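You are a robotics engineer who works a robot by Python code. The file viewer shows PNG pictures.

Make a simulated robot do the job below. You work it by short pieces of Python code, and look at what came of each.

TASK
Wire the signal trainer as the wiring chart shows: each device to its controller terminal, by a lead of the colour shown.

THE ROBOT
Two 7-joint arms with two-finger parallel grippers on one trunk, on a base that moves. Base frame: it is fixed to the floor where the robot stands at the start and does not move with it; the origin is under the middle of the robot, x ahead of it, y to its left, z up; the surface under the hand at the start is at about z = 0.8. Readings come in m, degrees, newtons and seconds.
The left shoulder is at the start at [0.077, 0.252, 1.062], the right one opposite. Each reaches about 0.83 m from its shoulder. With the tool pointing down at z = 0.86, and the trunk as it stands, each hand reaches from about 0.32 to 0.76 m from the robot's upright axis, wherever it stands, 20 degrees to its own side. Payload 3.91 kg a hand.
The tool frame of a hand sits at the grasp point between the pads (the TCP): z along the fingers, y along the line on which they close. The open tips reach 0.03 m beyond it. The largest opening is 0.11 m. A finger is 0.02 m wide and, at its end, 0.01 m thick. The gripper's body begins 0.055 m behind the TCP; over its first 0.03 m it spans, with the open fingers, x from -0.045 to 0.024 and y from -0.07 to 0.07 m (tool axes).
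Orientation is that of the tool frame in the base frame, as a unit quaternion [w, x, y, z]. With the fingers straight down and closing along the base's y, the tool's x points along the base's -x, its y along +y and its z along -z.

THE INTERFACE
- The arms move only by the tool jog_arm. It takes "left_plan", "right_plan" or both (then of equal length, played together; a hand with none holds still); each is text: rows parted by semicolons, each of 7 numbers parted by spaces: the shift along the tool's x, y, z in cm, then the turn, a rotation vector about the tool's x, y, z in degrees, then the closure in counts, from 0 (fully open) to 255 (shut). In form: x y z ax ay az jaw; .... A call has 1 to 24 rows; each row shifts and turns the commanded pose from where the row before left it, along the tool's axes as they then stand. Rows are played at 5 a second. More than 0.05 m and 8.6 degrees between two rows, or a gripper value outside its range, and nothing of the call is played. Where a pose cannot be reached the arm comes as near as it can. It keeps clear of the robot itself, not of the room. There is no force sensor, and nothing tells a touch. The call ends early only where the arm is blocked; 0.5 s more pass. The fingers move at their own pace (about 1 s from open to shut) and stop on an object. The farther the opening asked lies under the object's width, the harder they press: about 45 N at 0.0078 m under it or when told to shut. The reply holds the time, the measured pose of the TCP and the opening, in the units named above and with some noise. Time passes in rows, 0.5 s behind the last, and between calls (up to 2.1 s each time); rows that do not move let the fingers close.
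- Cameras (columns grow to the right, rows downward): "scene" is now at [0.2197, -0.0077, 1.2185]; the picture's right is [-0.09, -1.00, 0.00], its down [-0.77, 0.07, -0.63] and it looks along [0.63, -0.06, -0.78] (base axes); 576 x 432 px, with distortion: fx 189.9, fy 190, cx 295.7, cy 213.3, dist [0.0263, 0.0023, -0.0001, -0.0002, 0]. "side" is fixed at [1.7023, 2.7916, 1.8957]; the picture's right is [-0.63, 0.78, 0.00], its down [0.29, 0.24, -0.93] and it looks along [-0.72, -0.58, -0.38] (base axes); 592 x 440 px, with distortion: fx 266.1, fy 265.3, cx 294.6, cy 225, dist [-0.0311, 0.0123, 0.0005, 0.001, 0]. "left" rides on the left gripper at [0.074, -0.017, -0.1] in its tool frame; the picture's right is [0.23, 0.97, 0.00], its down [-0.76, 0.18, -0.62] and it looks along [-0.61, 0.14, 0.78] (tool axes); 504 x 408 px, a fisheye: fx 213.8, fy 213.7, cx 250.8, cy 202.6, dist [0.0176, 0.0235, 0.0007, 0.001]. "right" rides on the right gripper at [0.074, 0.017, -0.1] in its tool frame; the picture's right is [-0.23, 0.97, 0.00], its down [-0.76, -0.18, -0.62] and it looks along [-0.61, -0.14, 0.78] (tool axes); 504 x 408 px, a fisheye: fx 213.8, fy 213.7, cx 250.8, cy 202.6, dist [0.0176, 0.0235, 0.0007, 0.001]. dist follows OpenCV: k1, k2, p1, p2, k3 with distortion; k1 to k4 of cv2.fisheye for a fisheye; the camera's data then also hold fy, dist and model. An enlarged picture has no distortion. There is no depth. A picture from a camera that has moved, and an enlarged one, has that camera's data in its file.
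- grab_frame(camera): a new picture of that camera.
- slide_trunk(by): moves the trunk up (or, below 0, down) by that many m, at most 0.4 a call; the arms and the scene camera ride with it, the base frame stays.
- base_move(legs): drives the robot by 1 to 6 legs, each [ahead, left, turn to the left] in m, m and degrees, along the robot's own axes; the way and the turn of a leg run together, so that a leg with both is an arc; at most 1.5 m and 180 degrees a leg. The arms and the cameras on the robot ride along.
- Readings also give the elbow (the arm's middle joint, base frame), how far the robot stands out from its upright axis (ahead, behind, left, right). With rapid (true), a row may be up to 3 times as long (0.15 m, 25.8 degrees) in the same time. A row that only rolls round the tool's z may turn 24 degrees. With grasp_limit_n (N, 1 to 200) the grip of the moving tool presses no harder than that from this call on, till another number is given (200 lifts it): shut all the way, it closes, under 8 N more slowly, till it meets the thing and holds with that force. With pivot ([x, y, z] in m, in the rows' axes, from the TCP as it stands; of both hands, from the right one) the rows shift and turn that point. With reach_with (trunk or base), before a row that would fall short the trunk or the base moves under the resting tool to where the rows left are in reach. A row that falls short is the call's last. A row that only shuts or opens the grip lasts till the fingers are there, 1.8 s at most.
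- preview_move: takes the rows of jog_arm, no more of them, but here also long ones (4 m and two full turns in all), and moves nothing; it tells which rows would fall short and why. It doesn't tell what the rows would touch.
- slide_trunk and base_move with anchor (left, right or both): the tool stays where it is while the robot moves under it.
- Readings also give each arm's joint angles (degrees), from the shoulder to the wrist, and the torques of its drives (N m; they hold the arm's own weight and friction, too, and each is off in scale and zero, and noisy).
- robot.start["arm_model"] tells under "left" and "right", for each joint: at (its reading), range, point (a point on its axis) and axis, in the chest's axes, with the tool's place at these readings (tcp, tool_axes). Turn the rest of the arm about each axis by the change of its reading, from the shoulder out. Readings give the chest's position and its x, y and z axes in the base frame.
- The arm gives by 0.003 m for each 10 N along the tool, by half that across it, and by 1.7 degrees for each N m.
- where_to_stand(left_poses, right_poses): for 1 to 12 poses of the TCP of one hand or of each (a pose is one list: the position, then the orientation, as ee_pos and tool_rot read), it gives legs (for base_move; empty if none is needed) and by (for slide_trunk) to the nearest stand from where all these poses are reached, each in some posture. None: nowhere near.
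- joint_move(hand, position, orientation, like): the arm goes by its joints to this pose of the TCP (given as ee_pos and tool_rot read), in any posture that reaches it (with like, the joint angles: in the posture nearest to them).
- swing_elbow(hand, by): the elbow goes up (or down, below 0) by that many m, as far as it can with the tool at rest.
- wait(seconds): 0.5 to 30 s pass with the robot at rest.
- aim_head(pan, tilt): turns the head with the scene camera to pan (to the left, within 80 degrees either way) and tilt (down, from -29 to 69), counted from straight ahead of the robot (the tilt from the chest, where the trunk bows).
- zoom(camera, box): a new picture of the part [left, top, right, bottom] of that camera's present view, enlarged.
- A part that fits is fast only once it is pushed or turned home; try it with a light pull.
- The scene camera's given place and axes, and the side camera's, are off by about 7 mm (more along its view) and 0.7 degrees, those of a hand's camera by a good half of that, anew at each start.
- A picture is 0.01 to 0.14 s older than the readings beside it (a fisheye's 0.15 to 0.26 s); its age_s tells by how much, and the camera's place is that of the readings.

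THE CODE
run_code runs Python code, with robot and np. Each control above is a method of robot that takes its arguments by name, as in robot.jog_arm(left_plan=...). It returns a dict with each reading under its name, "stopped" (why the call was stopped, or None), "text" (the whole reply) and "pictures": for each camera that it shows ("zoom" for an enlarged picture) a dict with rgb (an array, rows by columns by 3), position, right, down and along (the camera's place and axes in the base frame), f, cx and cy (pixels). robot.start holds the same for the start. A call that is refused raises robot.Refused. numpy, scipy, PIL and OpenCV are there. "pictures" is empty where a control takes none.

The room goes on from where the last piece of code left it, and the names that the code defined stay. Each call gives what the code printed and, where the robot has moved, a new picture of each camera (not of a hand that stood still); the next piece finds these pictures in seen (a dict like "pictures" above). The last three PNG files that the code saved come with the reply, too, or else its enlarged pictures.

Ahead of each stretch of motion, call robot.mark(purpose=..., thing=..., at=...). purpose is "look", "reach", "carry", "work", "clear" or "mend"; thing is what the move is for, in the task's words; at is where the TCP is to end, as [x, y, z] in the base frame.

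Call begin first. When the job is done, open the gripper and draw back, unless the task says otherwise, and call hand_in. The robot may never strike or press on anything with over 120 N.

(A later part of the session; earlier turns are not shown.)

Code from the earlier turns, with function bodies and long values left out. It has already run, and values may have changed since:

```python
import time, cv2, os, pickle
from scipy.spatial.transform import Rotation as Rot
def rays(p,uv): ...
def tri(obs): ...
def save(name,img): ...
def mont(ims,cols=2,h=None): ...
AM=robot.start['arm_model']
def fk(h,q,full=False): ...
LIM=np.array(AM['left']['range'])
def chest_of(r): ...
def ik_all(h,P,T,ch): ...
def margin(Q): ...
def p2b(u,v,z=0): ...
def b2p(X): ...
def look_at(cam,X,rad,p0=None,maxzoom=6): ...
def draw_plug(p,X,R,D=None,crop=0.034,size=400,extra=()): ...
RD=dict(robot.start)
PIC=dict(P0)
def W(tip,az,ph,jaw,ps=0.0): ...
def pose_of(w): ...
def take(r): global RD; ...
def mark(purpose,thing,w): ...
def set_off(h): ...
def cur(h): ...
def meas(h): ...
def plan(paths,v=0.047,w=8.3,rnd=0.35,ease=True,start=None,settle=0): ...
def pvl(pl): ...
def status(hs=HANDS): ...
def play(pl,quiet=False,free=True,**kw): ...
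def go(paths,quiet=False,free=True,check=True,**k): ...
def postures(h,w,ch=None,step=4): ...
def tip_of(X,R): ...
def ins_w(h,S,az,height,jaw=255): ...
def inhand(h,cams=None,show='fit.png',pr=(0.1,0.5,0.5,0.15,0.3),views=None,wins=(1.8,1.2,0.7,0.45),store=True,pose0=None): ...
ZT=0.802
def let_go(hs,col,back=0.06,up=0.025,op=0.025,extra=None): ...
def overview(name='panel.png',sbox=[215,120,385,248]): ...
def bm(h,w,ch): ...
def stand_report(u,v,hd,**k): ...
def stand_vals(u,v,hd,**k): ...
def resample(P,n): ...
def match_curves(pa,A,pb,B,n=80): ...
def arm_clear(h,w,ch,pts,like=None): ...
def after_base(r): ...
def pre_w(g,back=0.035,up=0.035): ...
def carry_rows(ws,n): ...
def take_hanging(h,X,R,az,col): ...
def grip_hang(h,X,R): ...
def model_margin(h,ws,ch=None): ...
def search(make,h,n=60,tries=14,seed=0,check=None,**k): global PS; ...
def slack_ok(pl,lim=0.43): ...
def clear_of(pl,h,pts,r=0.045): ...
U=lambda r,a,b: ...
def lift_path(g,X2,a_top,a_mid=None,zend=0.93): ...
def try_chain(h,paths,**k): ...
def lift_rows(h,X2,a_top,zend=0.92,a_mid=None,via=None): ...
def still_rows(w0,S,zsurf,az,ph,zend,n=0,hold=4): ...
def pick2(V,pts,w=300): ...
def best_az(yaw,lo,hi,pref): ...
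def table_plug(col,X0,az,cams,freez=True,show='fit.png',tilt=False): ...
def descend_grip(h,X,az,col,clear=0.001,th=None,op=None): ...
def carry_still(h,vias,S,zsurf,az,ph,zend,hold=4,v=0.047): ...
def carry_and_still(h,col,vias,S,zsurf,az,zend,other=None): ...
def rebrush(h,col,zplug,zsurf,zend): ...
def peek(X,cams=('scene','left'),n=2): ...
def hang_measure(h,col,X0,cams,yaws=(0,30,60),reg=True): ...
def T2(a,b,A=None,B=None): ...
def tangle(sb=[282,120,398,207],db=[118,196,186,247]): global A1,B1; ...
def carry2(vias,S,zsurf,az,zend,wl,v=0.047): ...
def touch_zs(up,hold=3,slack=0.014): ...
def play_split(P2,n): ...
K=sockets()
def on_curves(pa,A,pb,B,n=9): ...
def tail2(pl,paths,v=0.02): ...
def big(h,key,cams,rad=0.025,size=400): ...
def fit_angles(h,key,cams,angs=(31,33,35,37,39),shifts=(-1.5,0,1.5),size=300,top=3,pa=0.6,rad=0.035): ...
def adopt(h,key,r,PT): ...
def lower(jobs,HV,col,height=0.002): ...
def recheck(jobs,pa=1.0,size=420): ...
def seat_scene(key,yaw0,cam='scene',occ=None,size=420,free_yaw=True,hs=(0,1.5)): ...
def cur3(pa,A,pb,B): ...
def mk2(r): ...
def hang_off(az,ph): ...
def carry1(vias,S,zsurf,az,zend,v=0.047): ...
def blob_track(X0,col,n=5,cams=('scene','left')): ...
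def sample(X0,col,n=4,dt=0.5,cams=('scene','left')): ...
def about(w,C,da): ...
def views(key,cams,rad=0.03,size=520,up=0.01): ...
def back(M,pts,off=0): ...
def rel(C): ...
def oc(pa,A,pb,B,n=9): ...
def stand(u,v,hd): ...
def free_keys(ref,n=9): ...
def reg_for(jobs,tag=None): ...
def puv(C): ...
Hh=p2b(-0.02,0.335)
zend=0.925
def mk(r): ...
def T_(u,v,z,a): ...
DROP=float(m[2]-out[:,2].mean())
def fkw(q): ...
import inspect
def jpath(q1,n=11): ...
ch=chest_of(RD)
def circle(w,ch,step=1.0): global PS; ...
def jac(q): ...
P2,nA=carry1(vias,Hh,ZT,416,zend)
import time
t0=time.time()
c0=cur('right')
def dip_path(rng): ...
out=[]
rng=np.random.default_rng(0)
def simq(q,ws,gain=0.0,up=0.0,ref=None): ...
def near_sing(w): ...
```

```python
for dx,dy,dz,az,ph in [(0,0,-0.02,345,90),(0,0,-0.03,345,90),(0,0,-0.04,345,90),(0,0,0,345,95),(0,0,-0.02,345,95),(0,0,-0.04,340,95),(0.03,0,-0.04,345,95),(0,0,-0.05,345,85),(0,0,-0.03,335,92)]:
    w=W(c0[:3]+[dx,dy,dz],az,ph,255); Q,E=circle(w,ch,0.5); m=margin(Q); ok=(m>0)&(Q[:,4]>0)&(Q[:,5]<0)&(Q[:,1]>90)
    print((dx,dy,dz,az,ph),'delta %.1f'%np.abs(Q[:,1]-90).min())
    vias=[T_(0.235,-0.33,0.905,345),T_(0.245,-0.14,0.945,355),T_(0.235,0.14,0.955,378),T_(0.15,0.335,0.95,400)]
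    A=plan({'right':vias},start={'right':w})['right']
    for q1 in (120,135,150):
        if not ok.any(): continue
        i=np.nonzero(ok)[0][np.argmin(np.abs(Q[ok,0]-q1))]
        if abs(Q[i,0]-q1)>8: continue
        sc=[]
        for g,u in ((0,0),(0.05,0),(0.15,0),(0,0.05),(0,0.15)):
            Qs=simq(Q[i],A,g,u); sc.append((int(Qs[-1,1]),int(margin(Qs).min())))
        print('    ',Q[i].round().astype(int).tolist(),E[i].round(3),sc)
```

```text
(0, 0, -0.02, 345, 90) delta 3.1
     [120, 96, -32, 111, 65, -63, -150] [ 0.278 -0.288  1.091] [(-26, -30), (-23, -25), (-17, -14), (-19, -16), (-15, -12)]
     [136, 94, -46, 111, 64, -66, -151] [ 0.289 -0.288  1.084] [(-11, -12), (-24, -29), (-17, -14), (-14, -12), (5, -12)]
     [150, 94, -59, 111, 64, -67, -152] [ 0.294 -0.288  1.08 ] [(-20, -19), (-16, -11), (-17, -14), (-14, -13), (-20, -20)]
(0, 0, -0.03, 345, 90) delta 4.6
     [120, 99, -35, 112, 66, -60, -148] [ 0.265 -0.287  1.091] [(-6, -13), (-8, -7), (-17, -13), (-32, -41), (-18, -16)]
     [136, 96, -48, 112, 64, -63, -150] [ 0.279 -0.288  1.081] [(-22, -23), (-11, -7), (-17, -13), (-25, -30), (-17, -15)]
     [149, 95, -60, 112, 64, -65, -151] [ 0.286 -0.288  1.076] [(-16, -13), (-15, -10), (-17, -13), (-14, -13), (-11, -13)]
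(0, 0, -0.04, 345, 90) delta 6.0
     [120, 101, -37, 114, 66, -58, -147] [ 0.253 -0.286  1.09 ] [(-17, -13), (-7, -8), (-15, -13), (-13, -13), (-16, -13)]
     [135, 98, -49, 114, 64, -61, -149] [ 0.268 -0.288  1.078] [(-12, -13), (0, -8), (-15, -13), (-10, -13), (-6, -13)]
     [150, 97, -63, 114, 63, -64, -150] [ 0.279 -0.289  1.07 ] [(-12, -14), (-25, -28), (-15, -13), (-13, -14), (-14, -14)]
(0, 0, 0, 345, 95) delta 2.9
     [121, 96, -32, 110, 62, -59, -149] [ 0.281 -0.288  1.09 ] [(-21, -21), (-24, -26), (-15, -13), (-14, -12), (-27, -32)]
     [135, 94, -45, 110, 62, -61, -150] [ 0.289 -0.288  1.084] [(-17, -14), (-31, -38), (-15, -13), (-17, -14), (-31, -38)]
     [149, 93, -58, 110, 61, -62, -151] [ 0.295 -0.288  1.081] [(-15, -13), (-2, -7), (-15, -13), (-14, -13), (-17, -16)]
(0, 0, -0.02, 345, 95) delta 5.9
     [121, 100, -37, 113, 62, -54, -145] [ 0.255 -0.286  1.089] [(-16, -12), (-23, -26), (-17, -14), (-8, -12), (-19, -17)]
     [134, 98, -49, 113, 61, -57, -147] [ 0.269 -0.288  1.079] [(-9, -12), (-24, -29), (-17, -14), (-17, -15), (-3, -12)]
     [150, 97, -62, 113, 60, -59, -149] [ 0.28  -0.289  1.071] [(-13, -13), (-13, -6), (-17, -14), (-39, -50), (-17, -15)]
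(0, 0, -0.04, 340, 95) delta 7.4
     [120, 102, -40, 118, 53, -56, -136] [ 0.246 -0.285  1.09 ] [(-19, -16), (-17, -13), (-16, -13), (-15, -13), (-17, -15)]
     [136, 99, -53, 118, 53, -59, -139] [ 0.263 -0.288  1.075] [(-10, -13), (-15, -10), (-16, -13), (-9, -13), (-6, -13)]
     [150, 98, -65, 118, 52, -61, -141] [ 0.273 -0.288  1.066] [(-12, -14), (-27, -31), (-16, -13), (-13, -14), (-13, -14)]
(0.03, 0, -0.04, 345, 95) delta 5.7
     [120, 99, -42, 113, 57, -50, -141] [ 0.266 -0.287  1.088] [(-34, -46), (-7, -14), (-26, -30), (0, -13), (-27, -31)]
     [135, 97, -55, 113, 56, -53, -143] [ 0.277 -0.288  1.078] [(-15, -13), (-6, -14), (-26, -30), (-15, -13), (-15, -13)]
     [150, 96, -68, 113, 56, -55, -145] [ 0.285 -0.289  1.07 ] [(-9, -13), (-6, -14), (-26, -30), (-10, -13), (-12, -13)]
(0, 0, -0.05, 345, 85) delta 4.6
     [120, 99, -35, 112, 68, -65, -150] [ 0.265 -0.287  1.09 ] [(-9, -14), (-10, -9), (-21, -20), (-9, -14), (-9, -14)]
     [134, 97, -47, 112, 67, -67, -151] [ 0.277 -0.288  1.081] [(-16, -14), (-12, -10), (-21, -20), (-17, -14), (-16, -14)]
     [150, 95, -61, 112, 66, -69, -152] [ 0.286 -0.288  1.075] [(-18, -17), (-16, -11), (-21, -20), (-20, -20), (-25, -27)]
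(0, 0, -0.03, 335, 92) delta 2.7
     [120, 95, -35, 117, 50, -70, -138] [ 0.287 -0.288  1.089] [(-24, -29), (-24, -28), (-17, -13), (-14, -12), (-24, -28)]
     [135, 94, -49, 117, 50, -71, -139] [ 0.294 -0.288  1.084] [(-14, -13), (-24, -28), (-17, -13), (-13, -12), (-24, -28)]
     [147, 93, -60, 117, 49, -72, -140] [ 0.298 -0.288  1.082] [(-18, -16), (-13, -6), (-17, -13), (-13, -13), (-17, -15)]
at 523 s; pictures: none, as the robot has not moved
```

```python
w=W(c0[:3]+[0,0,-0.03],345,90,255); Q,E=circle(w,ch,0.5); m=margin(Q); ok=(m>0)&(Q[:,4]>0)&(Q[:,5]<0)&(Q[:,1]>90); i=np.nonzero(ok)[0][np.argmin(np.abs(Q[ok,0]-130))]
vias=[T_(0.235,-0.33,0.905,345),T_(0.245,-0.14,0.945,355),T_(0.235,0.14,0.955,378),T_(0.15,0.335,0.95,400),T_(0,0.34,0.89,416)]
A=plan({'right':vias},start={'right':w})['right']
Qs=simq(Q[i],A,0.03,0.0)
for k in range(0,len(A),2): print(A[k].round(2)[:5],Qs[k].round().astype(int).tolist())
for w_ in vias[2:]+[P2['right'][-1]]:
    print(w_.round(3)); postures('right',w_,step=3)
```

```text
[  0.69  -0.28   1.33 345.    87.82] [127, 91, -39, 108, 63, -67, -152]
[  0.77  -0.27   1.36 345.5   79.63] [133, 66, -34, 87, 52, -82, -164]
[  0.82  -0.19   1.38 349.71  78.  ] [139, 54, -38, 81, 48, -85, -162]
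[  0.85  -0.1    1.4  354.84  78.  ] [141, 44, -41, 78, 46, -85, -159]
[  0.88  -0.01   1.4  361.52  78.  ] [142, 35, -44, 74, 46, -82, -157]
[  0.91   0.08   1.41 368.9   78.  ] [143, 25, -45, 68, 47, -78, -157]
[  0.93   0.18   1.41 376.63  78.  ] [145, 15, -47, 57, 49, -71, -160]
[  0.93   0.27   1.41 385.33  78.  ] [148, 5, -47, 46, 53, -64, -164]
[  0.92   0.37   1.41 394.63  78.  ] [152, -7, -46, 30, 60, -57, -173]
[  0.87   0.45   1.39 404.89  78.  ] [148, -8, -47, 41, 64, -57, -170]
[  0.78   0.49   1.35 413.78  78.  ] [140, -3, -48, 67, 63, -61, -158]
[  0.941   0.197   1.411 378.     78.      0.    255.   ]
   [167, 18, -99, 51, 91, -47, -153] [ 0.52 -0.02  1.29] 3
   [162, 18, -87, 51, 81, -52, -153] [ 0.54 -0.02  1.27] 8
   [157, 17, -74, 51, 71, -58, -155] [ 0.55 -0.01  1.26] 13
   [152, 15, -62, 51, 61, -63, -158] [ 0.57 -0.01  1.24] 14
   [148, 12, -50, 51, 52, -67, -161] [0.58 0.01 1.22] 11
   [144, 9, -38, 51, 43, -71, -165] [0.59 0.02 1.21] 7
   [140, -16, 21, 51, -9, -79, 168] [0.58 0.14 1.19] 3
   [167, 18, -99, 51, -89, 47, 27] [ 0.52 -0.02  1.29] 3
   [162, 18, -87, 51, -99, 52, 27] [ 0.54 -0.02  1.27] 8
   [157, 17, -74, 51, -109, 58, 25] [ 0.55 -0.01  1.26] 13
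   [152, 15, -62, 51, -119, 63, 22] [ 0.57 -0.01  1.24] 18
   [148, 12, -50, 51, -128, 67, 19] [0.58 0.01 1.22] 22
   [144, 9, -38, 51, -137, 71, 15] [0.59 0.02 1.21] 25
   [141, 5, -27, 51, -147, 74, 11] [0.59 0.04 1.2 ] 17
   [140, 0, -16, 51, -156, 77, 6] [0.59 0.06 1.19] 7
[  0.914   0.43    1.406 400.     78.      0.    255.   ]
[  0.762   0.495   1.346 416.     78.      0.    255.   ]
   [165, 6, -92, 71, 100, -31, -150] [0.53 0.05 1.29] 4
   [159, 6, -82, 71, 89, -39, -149] [0.55 0.05 1.27] 11
   [152, 5, -71, 71, 81, -46, -149] [0.57 0.06 1.24] 17
   [146, 2, -61, 71, 72, -53, -152] [0.58 0.07 1.21] 20
   [140, -2, -51, 71, 65, -60, -155] [0.59 0.09 1.19] 17
   [135, -7, -41, 71, 57, -66, -159] [0.6  0.12 1.16] 13
   [131, -12, -32, 71, 49, -72, -164] [0.6  0.14 1.14] 8
   [128, -18, -23, 71, 41, -77, -169] [0.59 0.17 1.13] 3
   [161, 6, -85, 71, -87, 36, 31] [0.54 0.05 1.28] 9
   [154, 5, -75, 71, -97, 44, 31] [0.56 0.05 1.25] 15
   [148, 3, -64, 71, -105, 51, 29] [0.58 0.07 1.22] 22
   [142, -1, -54, 71, -113, 58, 26] [0.59 0.09 1.19] 22
   [137, -5, -44, 71, -120, 64, 23] [0.6  0.11 1.17] 17
   [133, -10, -35, 71, -128, 70, 18] [0.6  0.13 1.15] 12
   [129, -16, -26, 71, -136, 75, 13] [0.59 0.16 1.13] 6
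[  0.742   0.497   1.381 416.     78.      0.    255.   ]
   [166, 5, -86, 68, 100, -38, -151] [0.52 0.06 1.3 ] 3
   [160, 4, -75, 68, 89, -45, -150] [0.54 0.06 1.27] 10
   [154, 2, -65, 68, 80, -52, -151] [0.56 0.07 1.25] 16
   [148, -1, -55, 68, 72, -58, -153] [0.57 0.09 1.23] 18
   [143, -6, -45, 68, 63, -65, -156] [0.58 0.11 1.2 ] 15
   [139, -11, -36, 68, 55, -71, -160] [0.59 0.13 1.18] 11
   [136, -16, -26, 68, 46, -76, -165] [0.58 0.16 1.16] 6
   [164, 5, -83, 68, -84, 40, 29] [0.53 0.06 1.29] 5
   [158, 3, -72, 68, -94, 47, 29] [0.55 0.06 1.27] 12
   [152, 1, -62, 68, -103, 54, 28] [0.57 0.08 1.24] 18
   [146, -3, -52, 68, -111, 61, 26] [0.58 0.1  1.22] 20
   [142, -7, -42, 68, -120, 67, 22] [0.58 0.12 1.2 ] 15
   [138, -12, -32, 68, -128, 73, 18] [0.58 0.14 1.18] 10
   [135, -18, -23, 68, -136, 78, 13] [0.58 0.17 1.16] 4
at 523 s; pictures: none, as the robot has not moved
```

```python
Xh_=c0[:3]+hang_off(345,85)-[0,0,DROP]; print(Xh_,b2p(Xh_))
s=robot.grab_frame(camera='scene')['pictures']['scene']
V=[look_at('scene',Xh_,0.16),look_at('side',Xh_,0.3)]
save('a.png',mont([cv2.resize(v['rgb'],(700,int(700*v['rgb'].shape[0]/v['rgb'].shape[1]))) for v in V],2))
```

```text
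[ 0.6062 -0.2603  0.9002] [ 0.1188 -0.3665]
at 528 s; pictures: a.png
```

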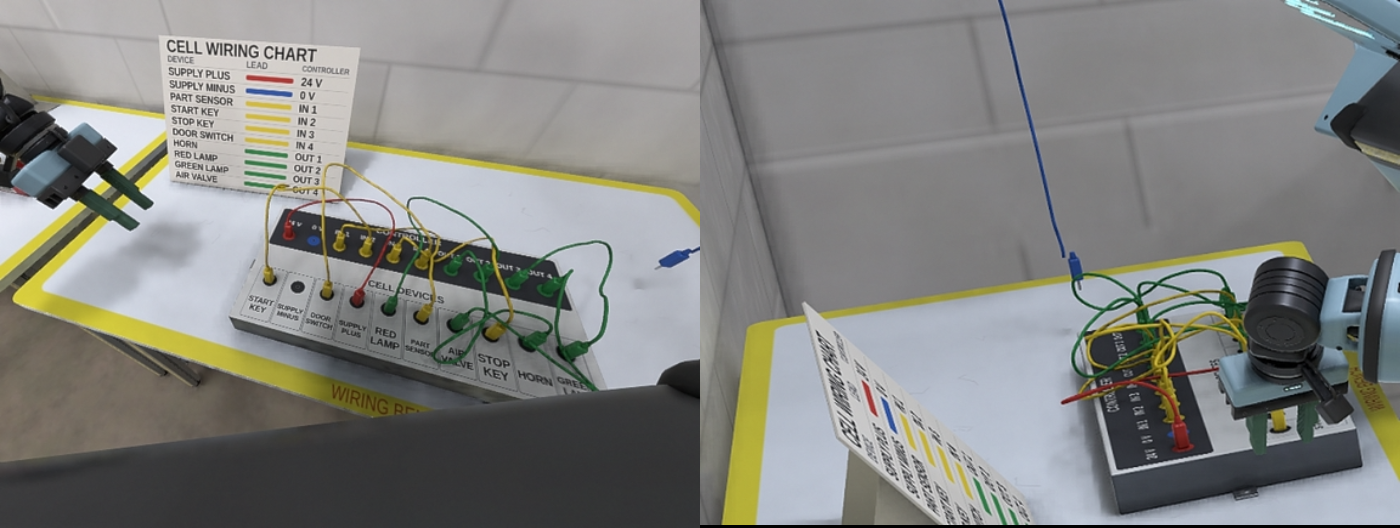

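```python
w=W(c0[:3]+[0.004,-0.002,-0.032],345,90,255)
mark('mend','right arm posture for carrying the blue lead',w)
go({'right':[w]},v=0.02,w=3,settle=1)
ch=chest_of(RD); q0=np.array(RD['right_joint angles']); wm=fkw(q0); print(wm,meas('right'),RD['right_elbow'])
Q,E=circle(wm,ch,1.5); m=margin(Q)
for i in np.nonzero((m>-5)&(Q[:,4]>0)&(Q[:,5]<0)&(Q[:,1]>80))[0][::2]: print(Q[i].round().astype(int).tolist(),E[i].round(3),int(m[i]))
save('a.png',PIC['scene']['rgb'])
```

```text
right tip [ 0.6684 -0.2779  1.3254] ang [345.37  90.14  -0.14] open 0.0116 q [79, 131, -24, 112, 75, -24, -130] elbow z 1.2219
t 528.9 chest [0.2591, 0.297, 1.075] base [0.1993, 0.2953, 2.2]
right miss mm [ 0.2 -0.1  0.8] deg [ 0.37  0.14 -0.14] off [-1.6 -0.5 -0.8]
[  0.6668  -0.2779   1.3252 345.3595  90.237   -0.0004] [  0.6684  -0.2779   1.3254 345.3698  90.1435  -0.1398 255.    ] [0.1607, -0.2209, 1.2219]
[-61, 81, 146, 112, 66, -59, -148] [ 0.262 -0.287  1.091] 1
[-51, 83, 137, 112, 65, -61, -150] [ 0.272 -0.288  1.084] 9
[-36, 84, 124, 112, 64, -63, -151] [ 0.283 -0.288  1.076] 21
[-12, 85, 102, 112, 63, -66, -152] [ 0.293 -0.288  1.069] 19
[16, 85, 76, 112, 62, -68, -153] [ 0.305 -0.288  1.062] 18
[39, 84, 55, 112, 61, -70, -155] [ 0.316 -0.287  1.056] 17
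[54, 82, 42, 112, 60, -72, -156] [ 0.327 -0.286  1.05 ] 15
[64, 81, 34, 112, 59, -75, -157] [ 0.339 -0.284  1.045] 14
[67, 149, -32, 112, 28, -4, -69] [ 0.156 -0.144  1.307] -2
[68, 147, -31, 112, 51, -5, -94] [ 0.154 -0.153  1.299] 0
[70, 145, -30, 112, 62, -8, -107] [ 0.153 -0.162  1.29 ] 2
[71, 143, -29, 112, 68, -10, -114] [ 0.152 -0.172  1.281] 4
[72, 141, -28, 112, 71, -12, -118] [ 0.152 -0.181  1.271] 6
[74, 139, -27, 112, 73, -15, -122] [ 0.153 -0.189  1.262] 8
[75, 137, -26, 112, 74, -17, -125] [ 0.155 -0.198  1.252] 10
[77, 134, -25, 112, 74, -20, -127] [ 0.156 -0.206  1.243] 12
[78, 132, -24, 112, 74, -22, -129] [ 0.159 -0.214  1.233] 14
[80, 130, -24, 112, 74, -25, -130] [ 0.162 -0.222  1.223] 16
[81, 128, -23, 112, 74, -27, -132] [ 0.166 -0.229  1.213] 19
[83, 126, -23, 112, 74, -30, -133] [ 0.17  -0.236  1.203] 21
[84, 123, -22, 112, 74, -32, -135] [ 0.175 -0.243  1.193] 23
[86, 121, -22, 112, 73, -35, -136] [ 0.181 -0.249  1.183] 25
[88, 119, -21, 112, 73, -37, -137] [ 0.187 -0.255  1.173] 28
[90, 117, -21, 112, 72, -39, -139] [ 0.193 -0.26   1.163] 30
[92, 115, -21, 112, 72, -42, -140] [ 0.2   -0.265  1.153] 32
[94, 112, -21, 112, 71, -44, -141] [ 0.208 -0.27   1.144] 30
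[96, 110, -22, 112, 70, -47, -142] [ 0.216 -0.274  1.135] 29
[99, 108, -23, 112, 69, -49, -144] [ 0.224 -0.277  1.125] 28
[102, 106, -24, 112, 69, -52, -145] [ 0.233 -0.28   1.117] 27
[106, 103, -26, 112, 68, -54, -146] [ 0.242 -0.283  1.108] 26
[111, 101, -29, 112, 67, -56, -147] [ 0.252 -0.285  1.099] 24
[119, 99, -34, 112, 66, -59, -148] [ 0.262 -0.287  1.091] 23
[129, 97, -43, 112, 65, -61, -150] [ 0.272 -0.288  1.084] 22
[144, 96, -56, 112, 64, -63, -151] [ 0.283 -0.288  1.076] 21
[168, 95, -78, 112, 63, -66, -152] [ 0.293 -0.288  1.069] 1
[-69, 143, -151, 112, 24, -109, 165] [ 0.551 -0.156  1.039] -4
[-68, 145, -150, 112, 22, -110, 163] [ 0.558 -0.147  1.044] -3
[-66, 147, -149, 112, 19, -111, 160] [ 0.565 -0.137  1.049] -2
[-65, 149, -148, 112, 17, -112, 157] [ 0.571 -0.127  1.055] -2
[-63, 151, -147, 112, 14, -113, 155] [ 0.577 -0.118  1.062] -4
at 530 s; pictures: scene, right, side, a.png
```

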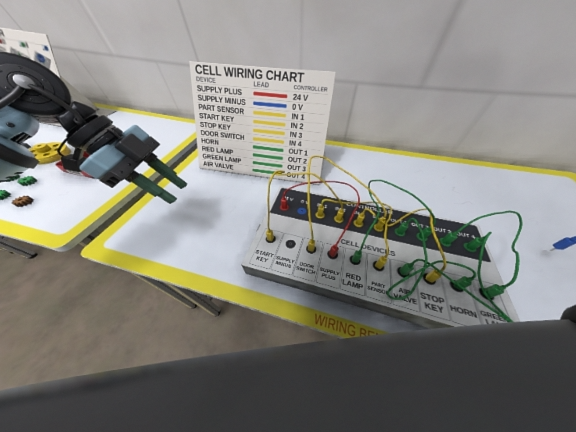

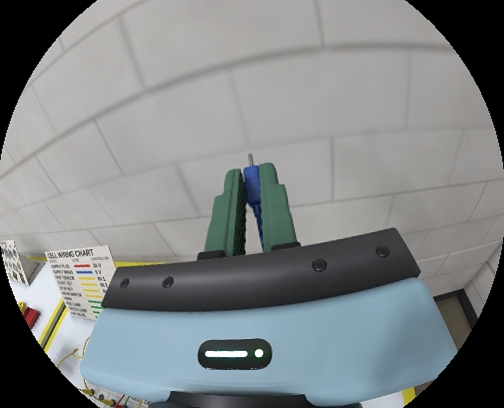

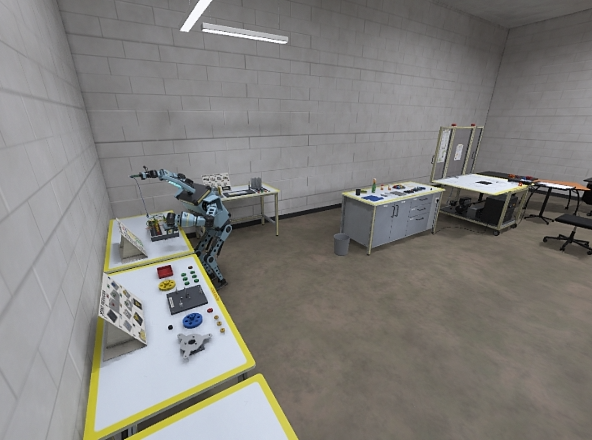

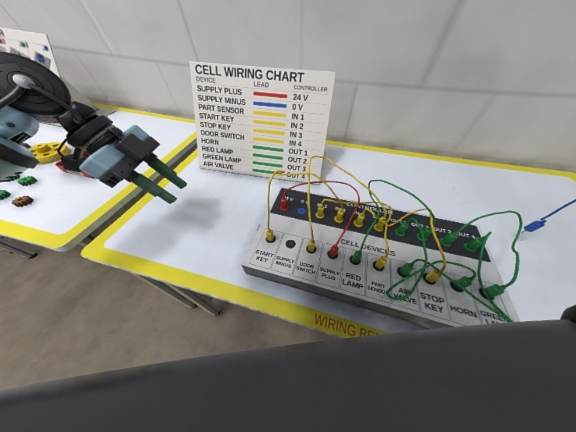

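```python
r=robot.swing_elbow(hand='right',by=-0.139); print(r['stopped']); take(r); set_off('right'); status(['right']); print(RD['right_elbow'])
ch=chest_of(RD)
vias=[T_(0.235,-0.33,0.905,345),T_(0.245,-0.14,0.945,355),T_(0.235,0.14,0.955,378),T_(0.15,0.335,0.95,400),T_(0,0.34,0.89,416)]
P2,nA=carry1(vias,Hh,ZT,416,zend); print(nA,len(P2['right']),pvl(P2))
print(pvl({'right':P2['right'][:24]}))
save('a.png',PIC['scene']['rgb'])
```

```text
None
right tip [ 0.6684 -0.2779  1.3254] ang [345.37  90.14  -0.14] open 0.0116 q [116, 99, -31, 111, 66, -59, -149] elbow z 1.0883
t 534.9 chest [0.2594, 0.2967, 1.0701] base [0.1993, 0.2953, 2.2]
[0.2632, -0.2894, 1.0883]
29 50 every row is in reach
every row is in reach
at 537 s; pictures: scene, side, a.png
```

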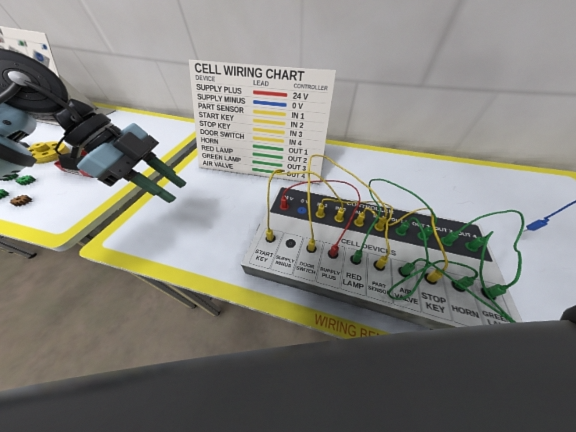

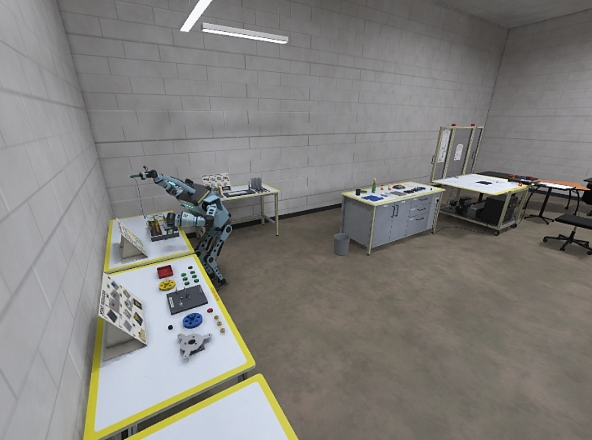

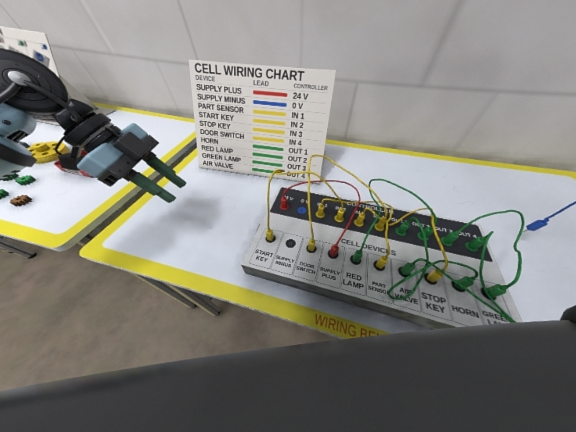

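```python
A=P2['right']; H_=np.array([a[:3]+hang_off(a[3],a[4])-[0,0,DROP] for a in A])
for k in range(0,len(A),3): print(k,b2p(H_[k]).round(3),round(H_[k][2],3),A[k][3:5].round())
```

```text
0 [ 0.127 -0.366] 0.87 [345.  90.]
3 [ 0.178 -0.349] 0.887 [345.  84.]
6 [ 0.237 -0.26 ] 0.92 [349.  78.]
9 [ 0.242 -0.133] 0.941 [356.  78.]
12 [ 0.239 -0.007] 0.95 [366.  78.]
15 [0.227 0.119] 0.953 [377.  78.]
18 [0.191 0.238] 0.952 [389.  78.]
21 [0.115 0.328] 0.935 [403.  78.]
24 [0.015 0.339] 0.891 [414.  78.]
27 [-0.018  0.335] 0.848 [416.  78.]
30 [-0.02   0.335] 0.823 [416.  78.]
33 [-0.02   0.335] 0.817 [416.  78.]
36 [-0.02   0.335] 0.824 [416.  78.]
39 [-0.02   0.335] 0.83 [416.  78.]
42 [-0.02   0.335] 0.835 [416.  78.]
45 [-0.02   0.335] 0.864 [416.  78.]
48 [-0.02   0.335] 0.925 [416.  78.]
at 537 s; pictures: none, as the robot has not moved
```

```python
P2,nA=carry1(vias,Hh,ZT,416,zend,v=0.0595); print(nA,len(P2['right']))
assert nA<=24
t=pvl({'right':P2['right'][:nA]}); print(t,pvl(P2)); assert 'every row' in t
mark('carry','blue lead, its free plug to the left hand',P2['right'][-1])
play({'right':P2['right'][:nA]},quiet=True,rapid=True)
play({'right':P2['right'][nA:]})
Xg=np.r_[Hh[:2],zend]
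seq=peek(Xg,n=3)
```

```text
24 45
every row is in reach every row is in reach
right tip [0.743  0.4961 1.3827] ang [416.    78.11  -0.38] open 0.0116 q [141, -8, -41, 68, 59, -68, -159] elbow z 1.1913
t 551.3 chest [0.2581, 0.2968, 1.0755] base [0.1993, 0.2953, 2.2]
right miss mm [ 1.4 -1.1  1.3] deg [-0.    0.11 -0.38] off [-2.6  0.8 -0.6]
at 555 s; pictures: scene, right, side, sw.png
```

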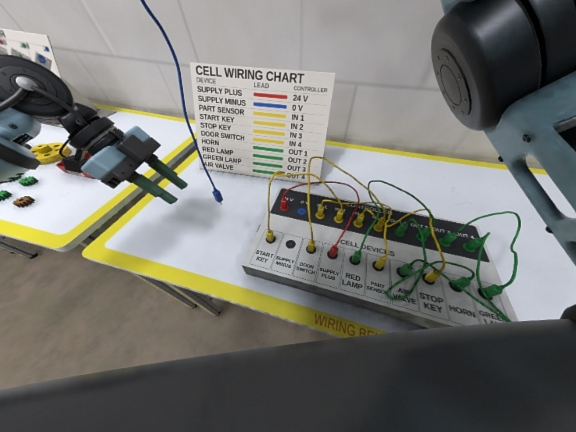

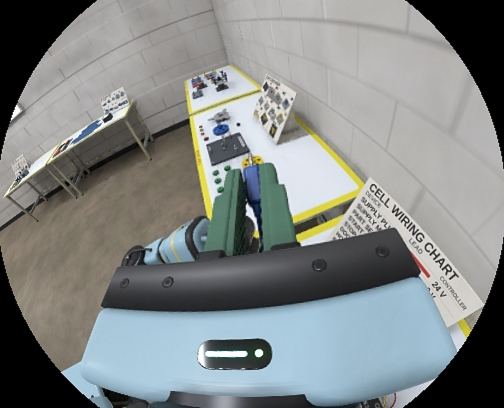

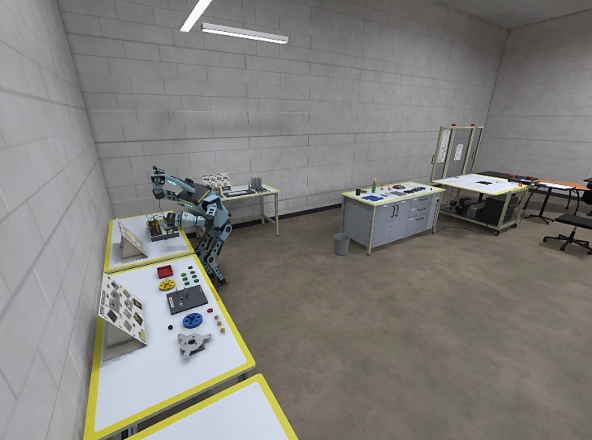

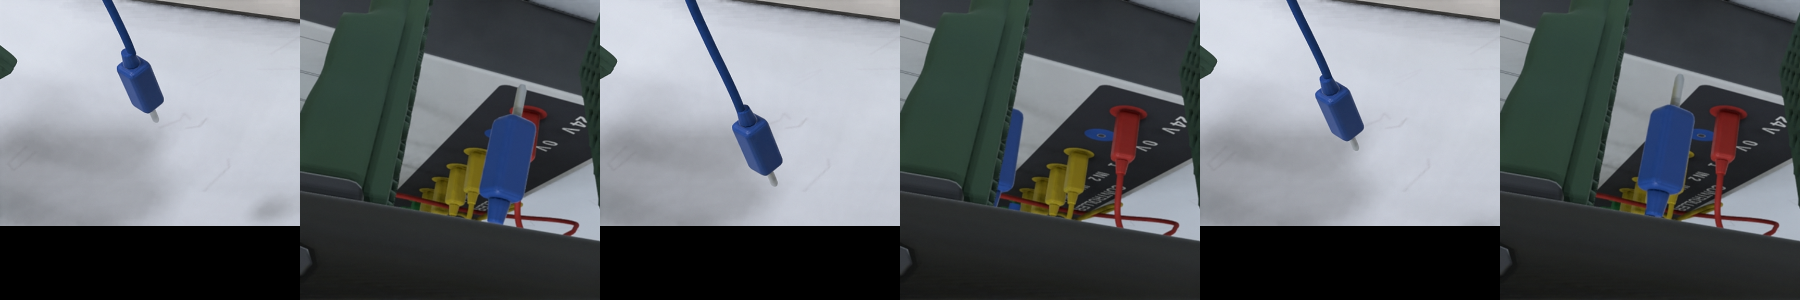

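```python
def blue_c(p):
    im=p['rgb'].astype(int); m=((im[...,2]-im[...,0])>55)&((im[...,2]-im[...,1])>35)
    k=max(3,int(p['rgb'].shape[1]*0.05)); m2=cv2.morphologyEx(m.astype(np.uint8),cv2.MORPH_OPEN,np.ones((k,k),np.uint8))
    ys,xs=np.nonzero(m2)
    return None if len(xs)<20 else np.array([xs.mean(),ys.mean()])
def watch(X,n=24,z=None):
    out=[]
    for i in range(n):
        p=look_at('scene',np.array(X),0.055,PIC['scene']); c=blue_c(p)
        if c is None: continue
        d=rays(p,c)[0]; o=p['position']; Y=o+d*((z or X[2])-o[2])/d[2]; out.append(np.r_[b2p(Y)])
    return np.array(out)
o=watch(Xg,30); print((o*1e3).round().astype(int).T)
```

```text
[]
at 555 s; pictures: 2341_zoom.png, 2342_zoom.png, 2343_zoom.png
```

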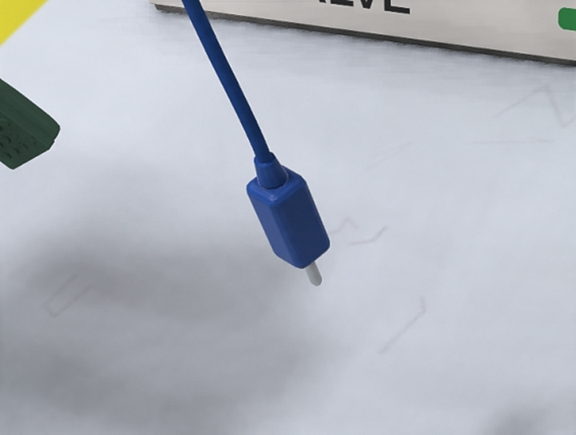

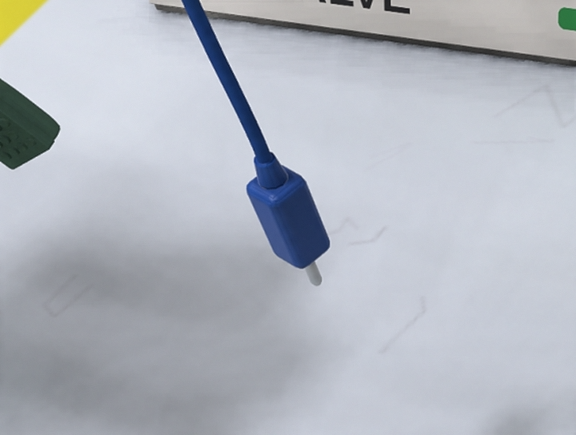

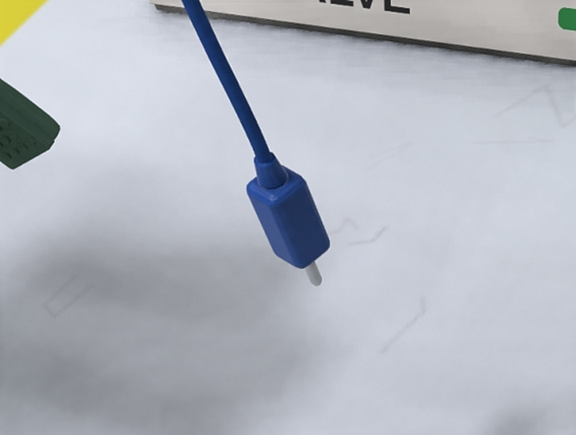

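```python
def blue_c(p):
    im=p['rgb'].astype(int); m=((im[...,2]-im[...,0])>40)&((im[...,2]-im[...,1])>20)
    k=max(3,int(p['rgb'].shape[1]*0.06)); m2=cv2.morphologyEx(m.astype(np.uint8),cv2.MORPH_OPEN,np.ones((k,k),np.uint8))
    ys,xs=np.nonzero(m2)
    return None if len(xs)<20 else np.array([xs.mean(),ys.mean()])
r=robot.wait(seconds=5); print(r['t'])
o=watch(Xg,14); print((o*1e3).round().astype(int).T)
save('a.png',look_at('scene',Xg,0.055,PIC['scene'])['rgb'])
```

```text
559.6
[[-18 -18 -18 -18 -18 -18 -18 -18 -18 -18 -18 -18 -18 -18]
 [339 339 339 339 339 339 339 339 339 339 339 339 339 339]]
at 560 s; pictures: scene, side, a.png
```

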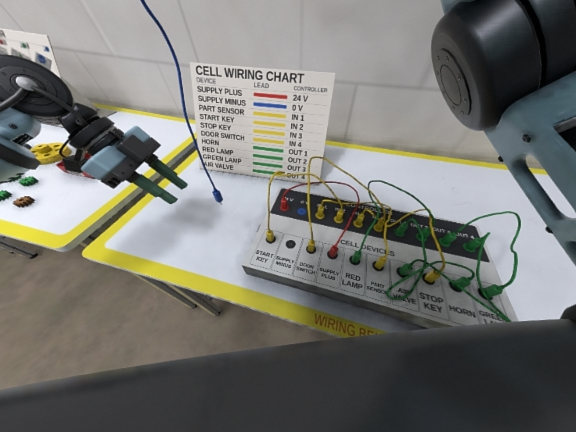

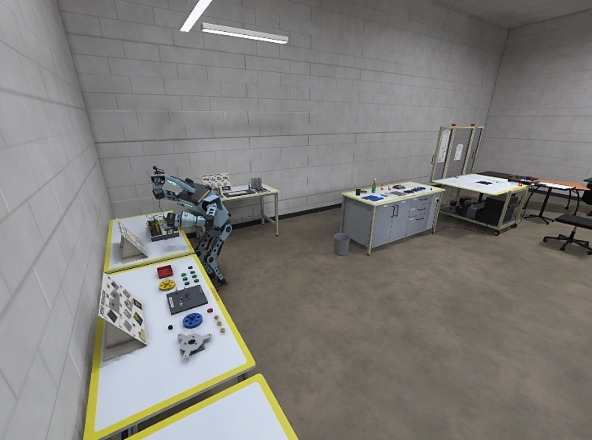

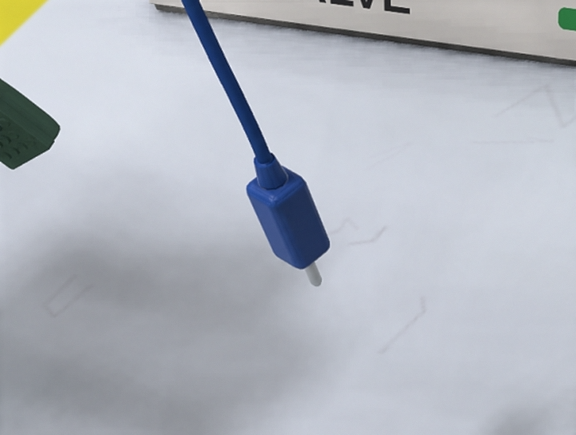

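```python
take(r)
seq=peek(Xg,n=1)
V=seq[-1]; c1=blue_c(V[0]); c2=blue_c(V[1]); print(c1,c2); X0,e=tri([(V[0],c1),(V[1],c2)]); print(X0,e)
save('sw.png',mont([cv2.resize(v['rgb'],(600,int(600*v['rgb'].shape[0]/v['rgb'].shape[1]))) for v in V],2))
```

```text
[287.3265 214.9314] [265.7035 261.999 ]
[0.7096 0.4496 0.9274] [0.0007534523947282523, 0.0007534523947282234]
at 560 s; pictures: sw.png
```

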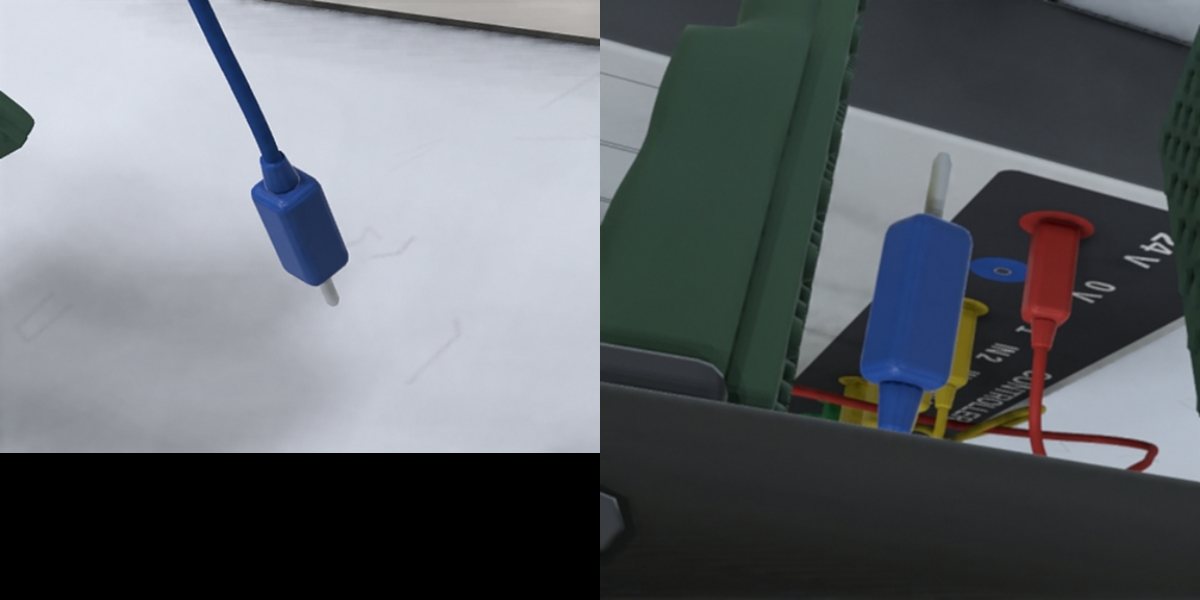

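```python
Xh,Rh,yh,ims,sc=hang_measure('left','b',X0,('left','scene'),yaws=(0,22,45,68))
print(best_az(yh,55,100,80))
```

```text
left sees 1 sockets, mean offset mm [ 0.69 -2.84] spread [0. 0.]
left registered: shift [-0.41  0.23 -0.59] turn [ 0.06  0.01 -0.04]
scene sees 7 sockets, mean offset mm [0.36 0.09] spread [0.06 0.06]
scene registered: shift [-0.37  0.06 -0.22] turn [-0.02 -0.02 -0.01]
plug [0.7093 0.4501 0.9255] for this hand [0.7099 0.4498 0.9263] yaw 51 axis [ 0.026  0.03  -0.999] score [0.91 0.91]
55.0
at 560 s; pictures: fit.png
```

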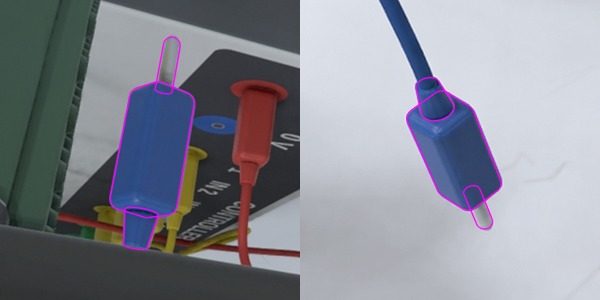

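```python
take_hanging('left',Xh,Rh,60,'b')
_=inhand('left',cams=('left',),pr=(0.1,0.3,1.5,0.1,0.3))
status()
```

```text
miss [-0.1 -1.   1.5]
grip left 0.0116 plug in tool [-0.4  0.  26.2] angle 34.3
in hand left [-0.3  -0.17 27.46] angle 33.9 change [ 1.06 -0.6  -0.17 -0.44  0.26] [[78, 11, 37]] err 0.13
left tip [0.7093 0.4478 0.9224] ang [ 59.95 -32.08  -0.14] open 0.0116 q [113, 38, -69, 88, -67, 95, 111] elbow z 1.0343
right tip [0.743  0.4961 1.3827] ang [416.    78.11  -0.38] open 0.0116 q [141, -8, -41, 68, 59, -68, -158] elbow z 1.1913
t 562.3 chest [0.2581, 0.2968, 1.0755] base [0.1993, 0.2952, 2.2]
at 562 s; pictures: scene, left, side, fit.png
```

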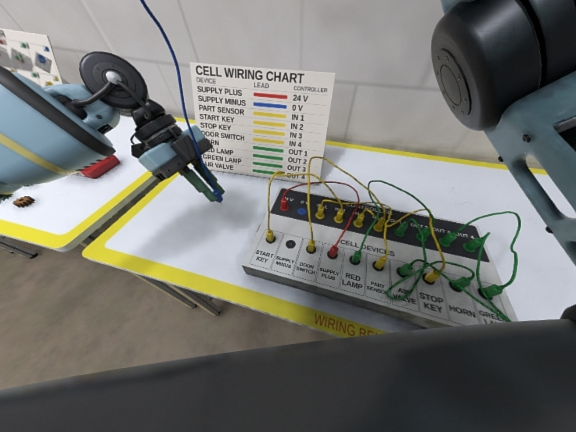

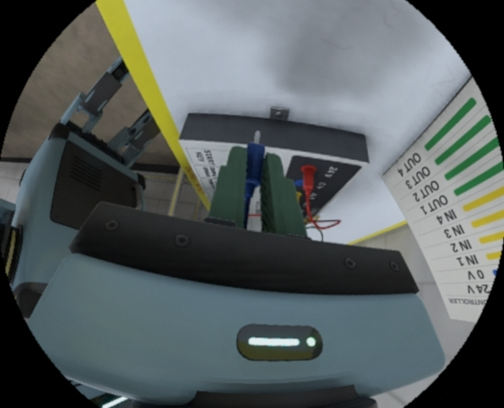

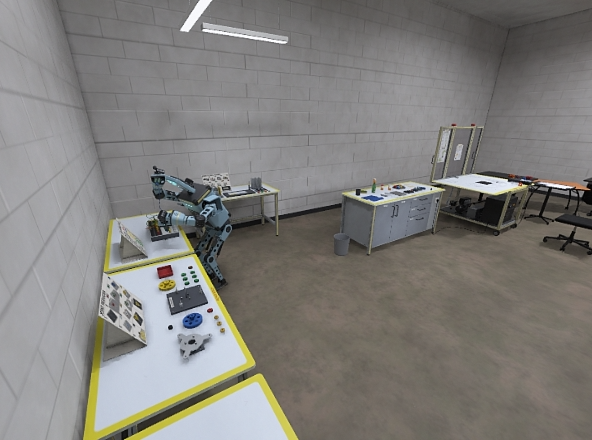

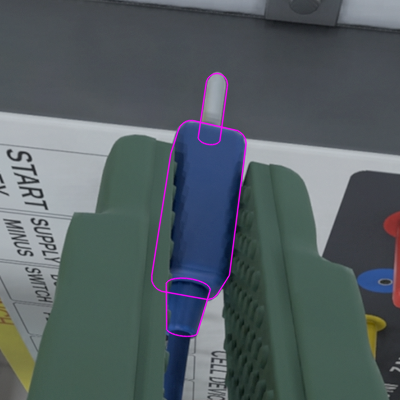

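```python
print({k:(K[k].round(4).tolist(),b2p(K[k]).round(4).tolist()) for k in ('D0','D1','D2','C0','C1','C2')})
Xc=(K['D1']+K['C1'])/2+[0,0,0.06]
V=[look_at('scene',Xc,0.12),look_at('side',Xc,0.16)]
save('a.png',mont([cv2.resize(v['rgb'],(900,int(900*v['rgb'].shape[0]/v['rgb'].shape[1]))) for v in V],2))
```

```text
{'D0': ([0.6388, 0.3408, 0.8508], [-0.05, 0.2113]), 'D1': ([0.6232, 0.2965, 0.8508], [-0.05, 0.1644]), 'D2': ([0.6077, 0.2522, 0.8508], [-0.05, 0.1174]), 'C0': ([0.7331, 0.3076, 0.8508], [0.05, 0.2113]), 'C1': ([0.7175, 0.2633, 0.8508], [0.05, 0.1644]), 'C2': ([0.7019, 0.219, 0.8508], [0.05, 0.1174])}
at 562 s; pictures: a.png
```

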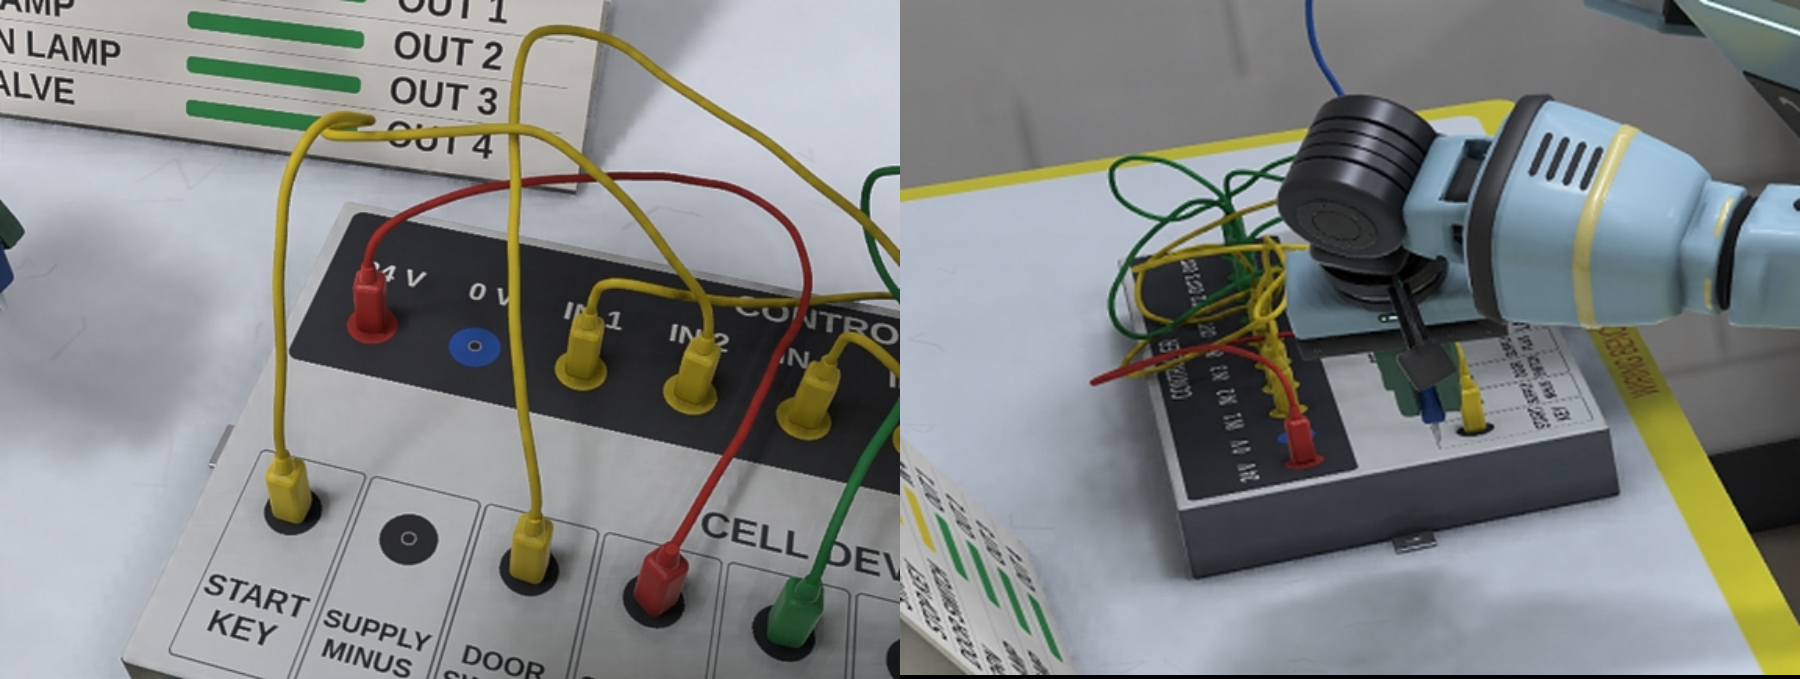

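```python
def PB(u,v): return np.r_[p2b(u,v)[:2],K['C1'][2]]
AL,AR=107,290
wl=ins_w('left',K['D1'],AL,0.009); wr=ins_w('right',K['C1'],AR,0.009)
print(wl.round(3),wr.round(3)); ch=chest_of(RD)
print('left'); postures('left',wl,step=4); print('right'); postures('right',wr,step=4)
```

```text
[  0.624   0.295   0.885 107.    -33.875  -0.26  255.   ] [  0.719   0.258   0.883 290.    -33.404   0.58  255.   ]
left
   [73, 8, -36, 125, 55, -110, -1] [0.5  0.59 0.83] 4
   [82, 19, -47, 125, 63, -98, 6] [0.52 0.64 0.87] 17
   [94, 27, -60, 125, 70, -84, 12] [0.54 0.69 0.93] 18
   [109, 32, -75, 125, 75, -70, 16] [0.55 0.71 1.  ] 18
   [125, 34, -92, 125, 80, -56, 20] [0.55 0.72 1.08] 18
   [141, 31, -109, 125, 85, -41, 22] [0.55 0.71 1.15] 18
   [155, 25, -124, 125, 91, -27, 23] [0.53 0.68 1.22] 15
   [166, 16, -136, 125, 102, -12, 18] [0.51 0.63 1.27] 4
   [105, 31, -71, 125, -106, 74, -165] [0.55 0.71 0.99] 7
   [121, 34, -88, 125, -101, 59, -161] [0.55 0.72 1.06] 11
   [137, 32, -105, 125, -96, 45, -158] [0.55 0.71 1.13] 13
   [151, 27, -121, 125, -91, 30, -157] [0.54 0.69 1.2 ] 15
   [163, 18, -133, 125, -82, 16, -159] [0.52 0.64 1.26] 6
right
   [153, 23, -136, 93, 160, -47, -82] [ 0.57 -0.05  1.21] 3
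   [143, 30, -120, 93, 141, -53, -69] [ 0.58 -0.09  1.16] 23
   [131, 34, -102, 93, 125, -62, -59] [ 0.58 -0.11  1.1 ] 38
   [117, 34, -83, 93, 112, -73, -53] [ 0.58 -0.11  1.04] 42
   [105, 31, -65, 93, 101, -84, -49] [ 0.58 -0.09  0.99] 30
   [94, 25, -48, 93, 90, -96, -48] [ 0.57 -0.07  0.94] 18
   [86, 17, -34, 93, 79, -108, -49] [ 0.56 -0.02  0.9 ] 6
   [153, 23, -136, 93, -20, 47, 98] [ 0.57 -0.05  1.21] 10
   [143, 30, -120, 93, -39, 53, 111] [ 0.58 -0.09  1.16] 26
   [131, 34, -102, 93, -55, 62, 121] [ 0.58 -0.11  1.1 ] 39
   [117, 34, -83, 93, -68, 73, 127] [ 0.58 -0.11  1.04] 42
   [105, 31, -65, 93, -79, 84, 131] [ 0.58 -0.09  0.99] 30
   [94, 25, -48, 93, -90, 96, 132] [ 0.57 -0.07  0.94] 18
   [86, 17, -34, 93, -101, 108, 131] [ 0.56 -0.02  0.9 ] 6
at 562 s; pictures: none, as the robot has not moved
```

```python
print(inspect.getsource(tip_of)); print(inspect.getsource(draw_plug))
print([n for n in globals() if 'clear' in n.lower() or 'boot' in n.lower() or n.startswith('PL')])
from scipy.spatial import ConvexHull
def fboxes(w,op):
    P,T=pose_of(w); out=[]
    for s in(-1,1):
        out.append(P+np.array([[x,s*(op/2+y),z] for x in(-0.0102,0.0102) for y,z in((0,0.0298),(0.0095,0.0298),(0.011,0.005),(0,0.005))])@T.T)
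        out.append(P+np.array([[x,s*(op/2+y),z] for x in(-0.0102,0.0102) for y,z in((0,0.008),(0.011,0.008),(0.018,0.002),(0.018,-0.055),(0,-0.055))])@T.T)
    return out
def touch_h(w,S,op=0.012,rad=0.003):
    """lowest height over S at which a finger comes within rad of the upright line"""
    hs=np.arange(0.02,0.1,0.001); pts=S+np.outer(hs,[0,0,1]); d=np.full(len(hs),9.)
    for b in fboxes(w,op):
        eq=ConvexHull(b).equations; d=np.minimum(d,(pts@eq[:,:3].T+eq[:,3]).max(1))
    i=np.nonzero(d<rad)[0]; return hs[i[0]] if len(i) else np.nan
for az in range(50,115,5):
    w=ins_w('left',K['D1'],az,-0.012); Q,E=ik_all('left',*pose_of(w),ch); ok=(Q[:,4]<0)&(Q[:,5]>0)&(Q[:,6]>0)&(E[:,2]>0.96)&(Q[:,1]<90); m=margin(Q)
    i=np.nonzero(ok)[0][np.argmax(m[ok])] if ok.any() else None
    print(az,'touch h',touch_h(w,K['D0']),None if i is None else (Q[i].round().astype(int).tolist(),E[i].round(2),int(m[i])))
for az in range(250,320,10):
    w=ins_w('right',K['C1'],az,-0.012); print(az,touch_h(w,K['C2']))
```

```text
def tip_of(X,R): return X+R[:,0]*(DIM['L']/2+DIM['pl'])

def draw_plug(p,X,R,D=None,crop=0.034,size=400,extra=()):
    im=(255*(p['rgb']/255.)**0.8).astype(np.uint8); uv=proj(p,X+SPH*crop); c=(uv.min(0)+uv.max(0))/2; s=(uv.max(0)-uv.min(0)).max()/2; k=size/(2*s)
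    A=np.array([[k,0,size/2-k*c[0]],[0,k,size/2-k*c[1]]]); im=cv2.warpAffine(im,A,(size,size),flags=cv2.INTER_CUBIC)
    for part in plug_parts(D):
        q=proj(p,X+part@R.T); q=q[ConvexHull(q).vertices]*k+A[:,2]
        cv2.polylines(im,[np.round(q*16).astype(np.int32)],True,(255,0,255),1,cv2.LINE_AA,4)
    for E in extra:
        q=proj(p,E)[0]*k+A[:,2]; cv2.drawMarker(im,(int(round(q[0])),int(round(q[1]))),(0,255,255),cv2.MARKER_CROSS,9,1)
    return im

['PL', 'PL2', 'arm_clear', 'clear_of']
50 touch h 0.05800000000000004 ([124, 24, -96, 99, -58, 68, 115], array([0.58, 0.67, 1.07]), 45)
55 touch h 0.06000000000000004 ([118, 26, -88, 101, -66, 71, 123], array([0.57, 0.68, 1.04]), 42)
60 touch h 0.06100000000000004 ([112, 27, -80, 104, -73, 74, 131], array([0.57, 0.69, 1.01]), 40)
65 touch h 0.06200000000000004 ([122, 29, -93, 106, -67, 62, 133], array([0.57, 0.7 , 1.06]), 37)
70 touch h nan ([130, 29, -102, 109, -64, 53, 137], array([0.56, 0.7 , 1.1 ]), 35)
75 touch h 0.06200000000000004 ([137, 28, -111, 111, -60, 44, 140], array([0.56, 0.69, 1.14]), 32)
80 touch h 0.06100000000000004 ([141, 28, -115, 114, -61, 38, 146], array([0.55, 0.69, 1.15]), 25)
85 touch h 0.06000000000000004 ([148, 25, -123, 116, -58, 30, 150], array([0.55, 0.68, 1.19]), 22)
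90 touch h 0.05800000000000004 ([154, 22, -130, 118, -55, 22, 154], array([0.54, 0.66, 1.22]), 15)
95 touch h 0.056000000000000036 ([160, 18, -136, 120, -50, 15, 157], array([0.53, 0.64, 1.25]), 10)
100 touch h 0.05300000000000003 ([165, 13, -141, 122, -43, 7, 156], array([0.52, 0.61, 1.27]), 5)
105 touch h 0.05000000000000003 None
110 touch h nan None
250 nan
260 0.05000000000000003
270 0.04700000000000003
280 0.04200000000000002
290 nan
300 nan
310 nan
at 562 s; pictures: none, as the robot has not moved
```

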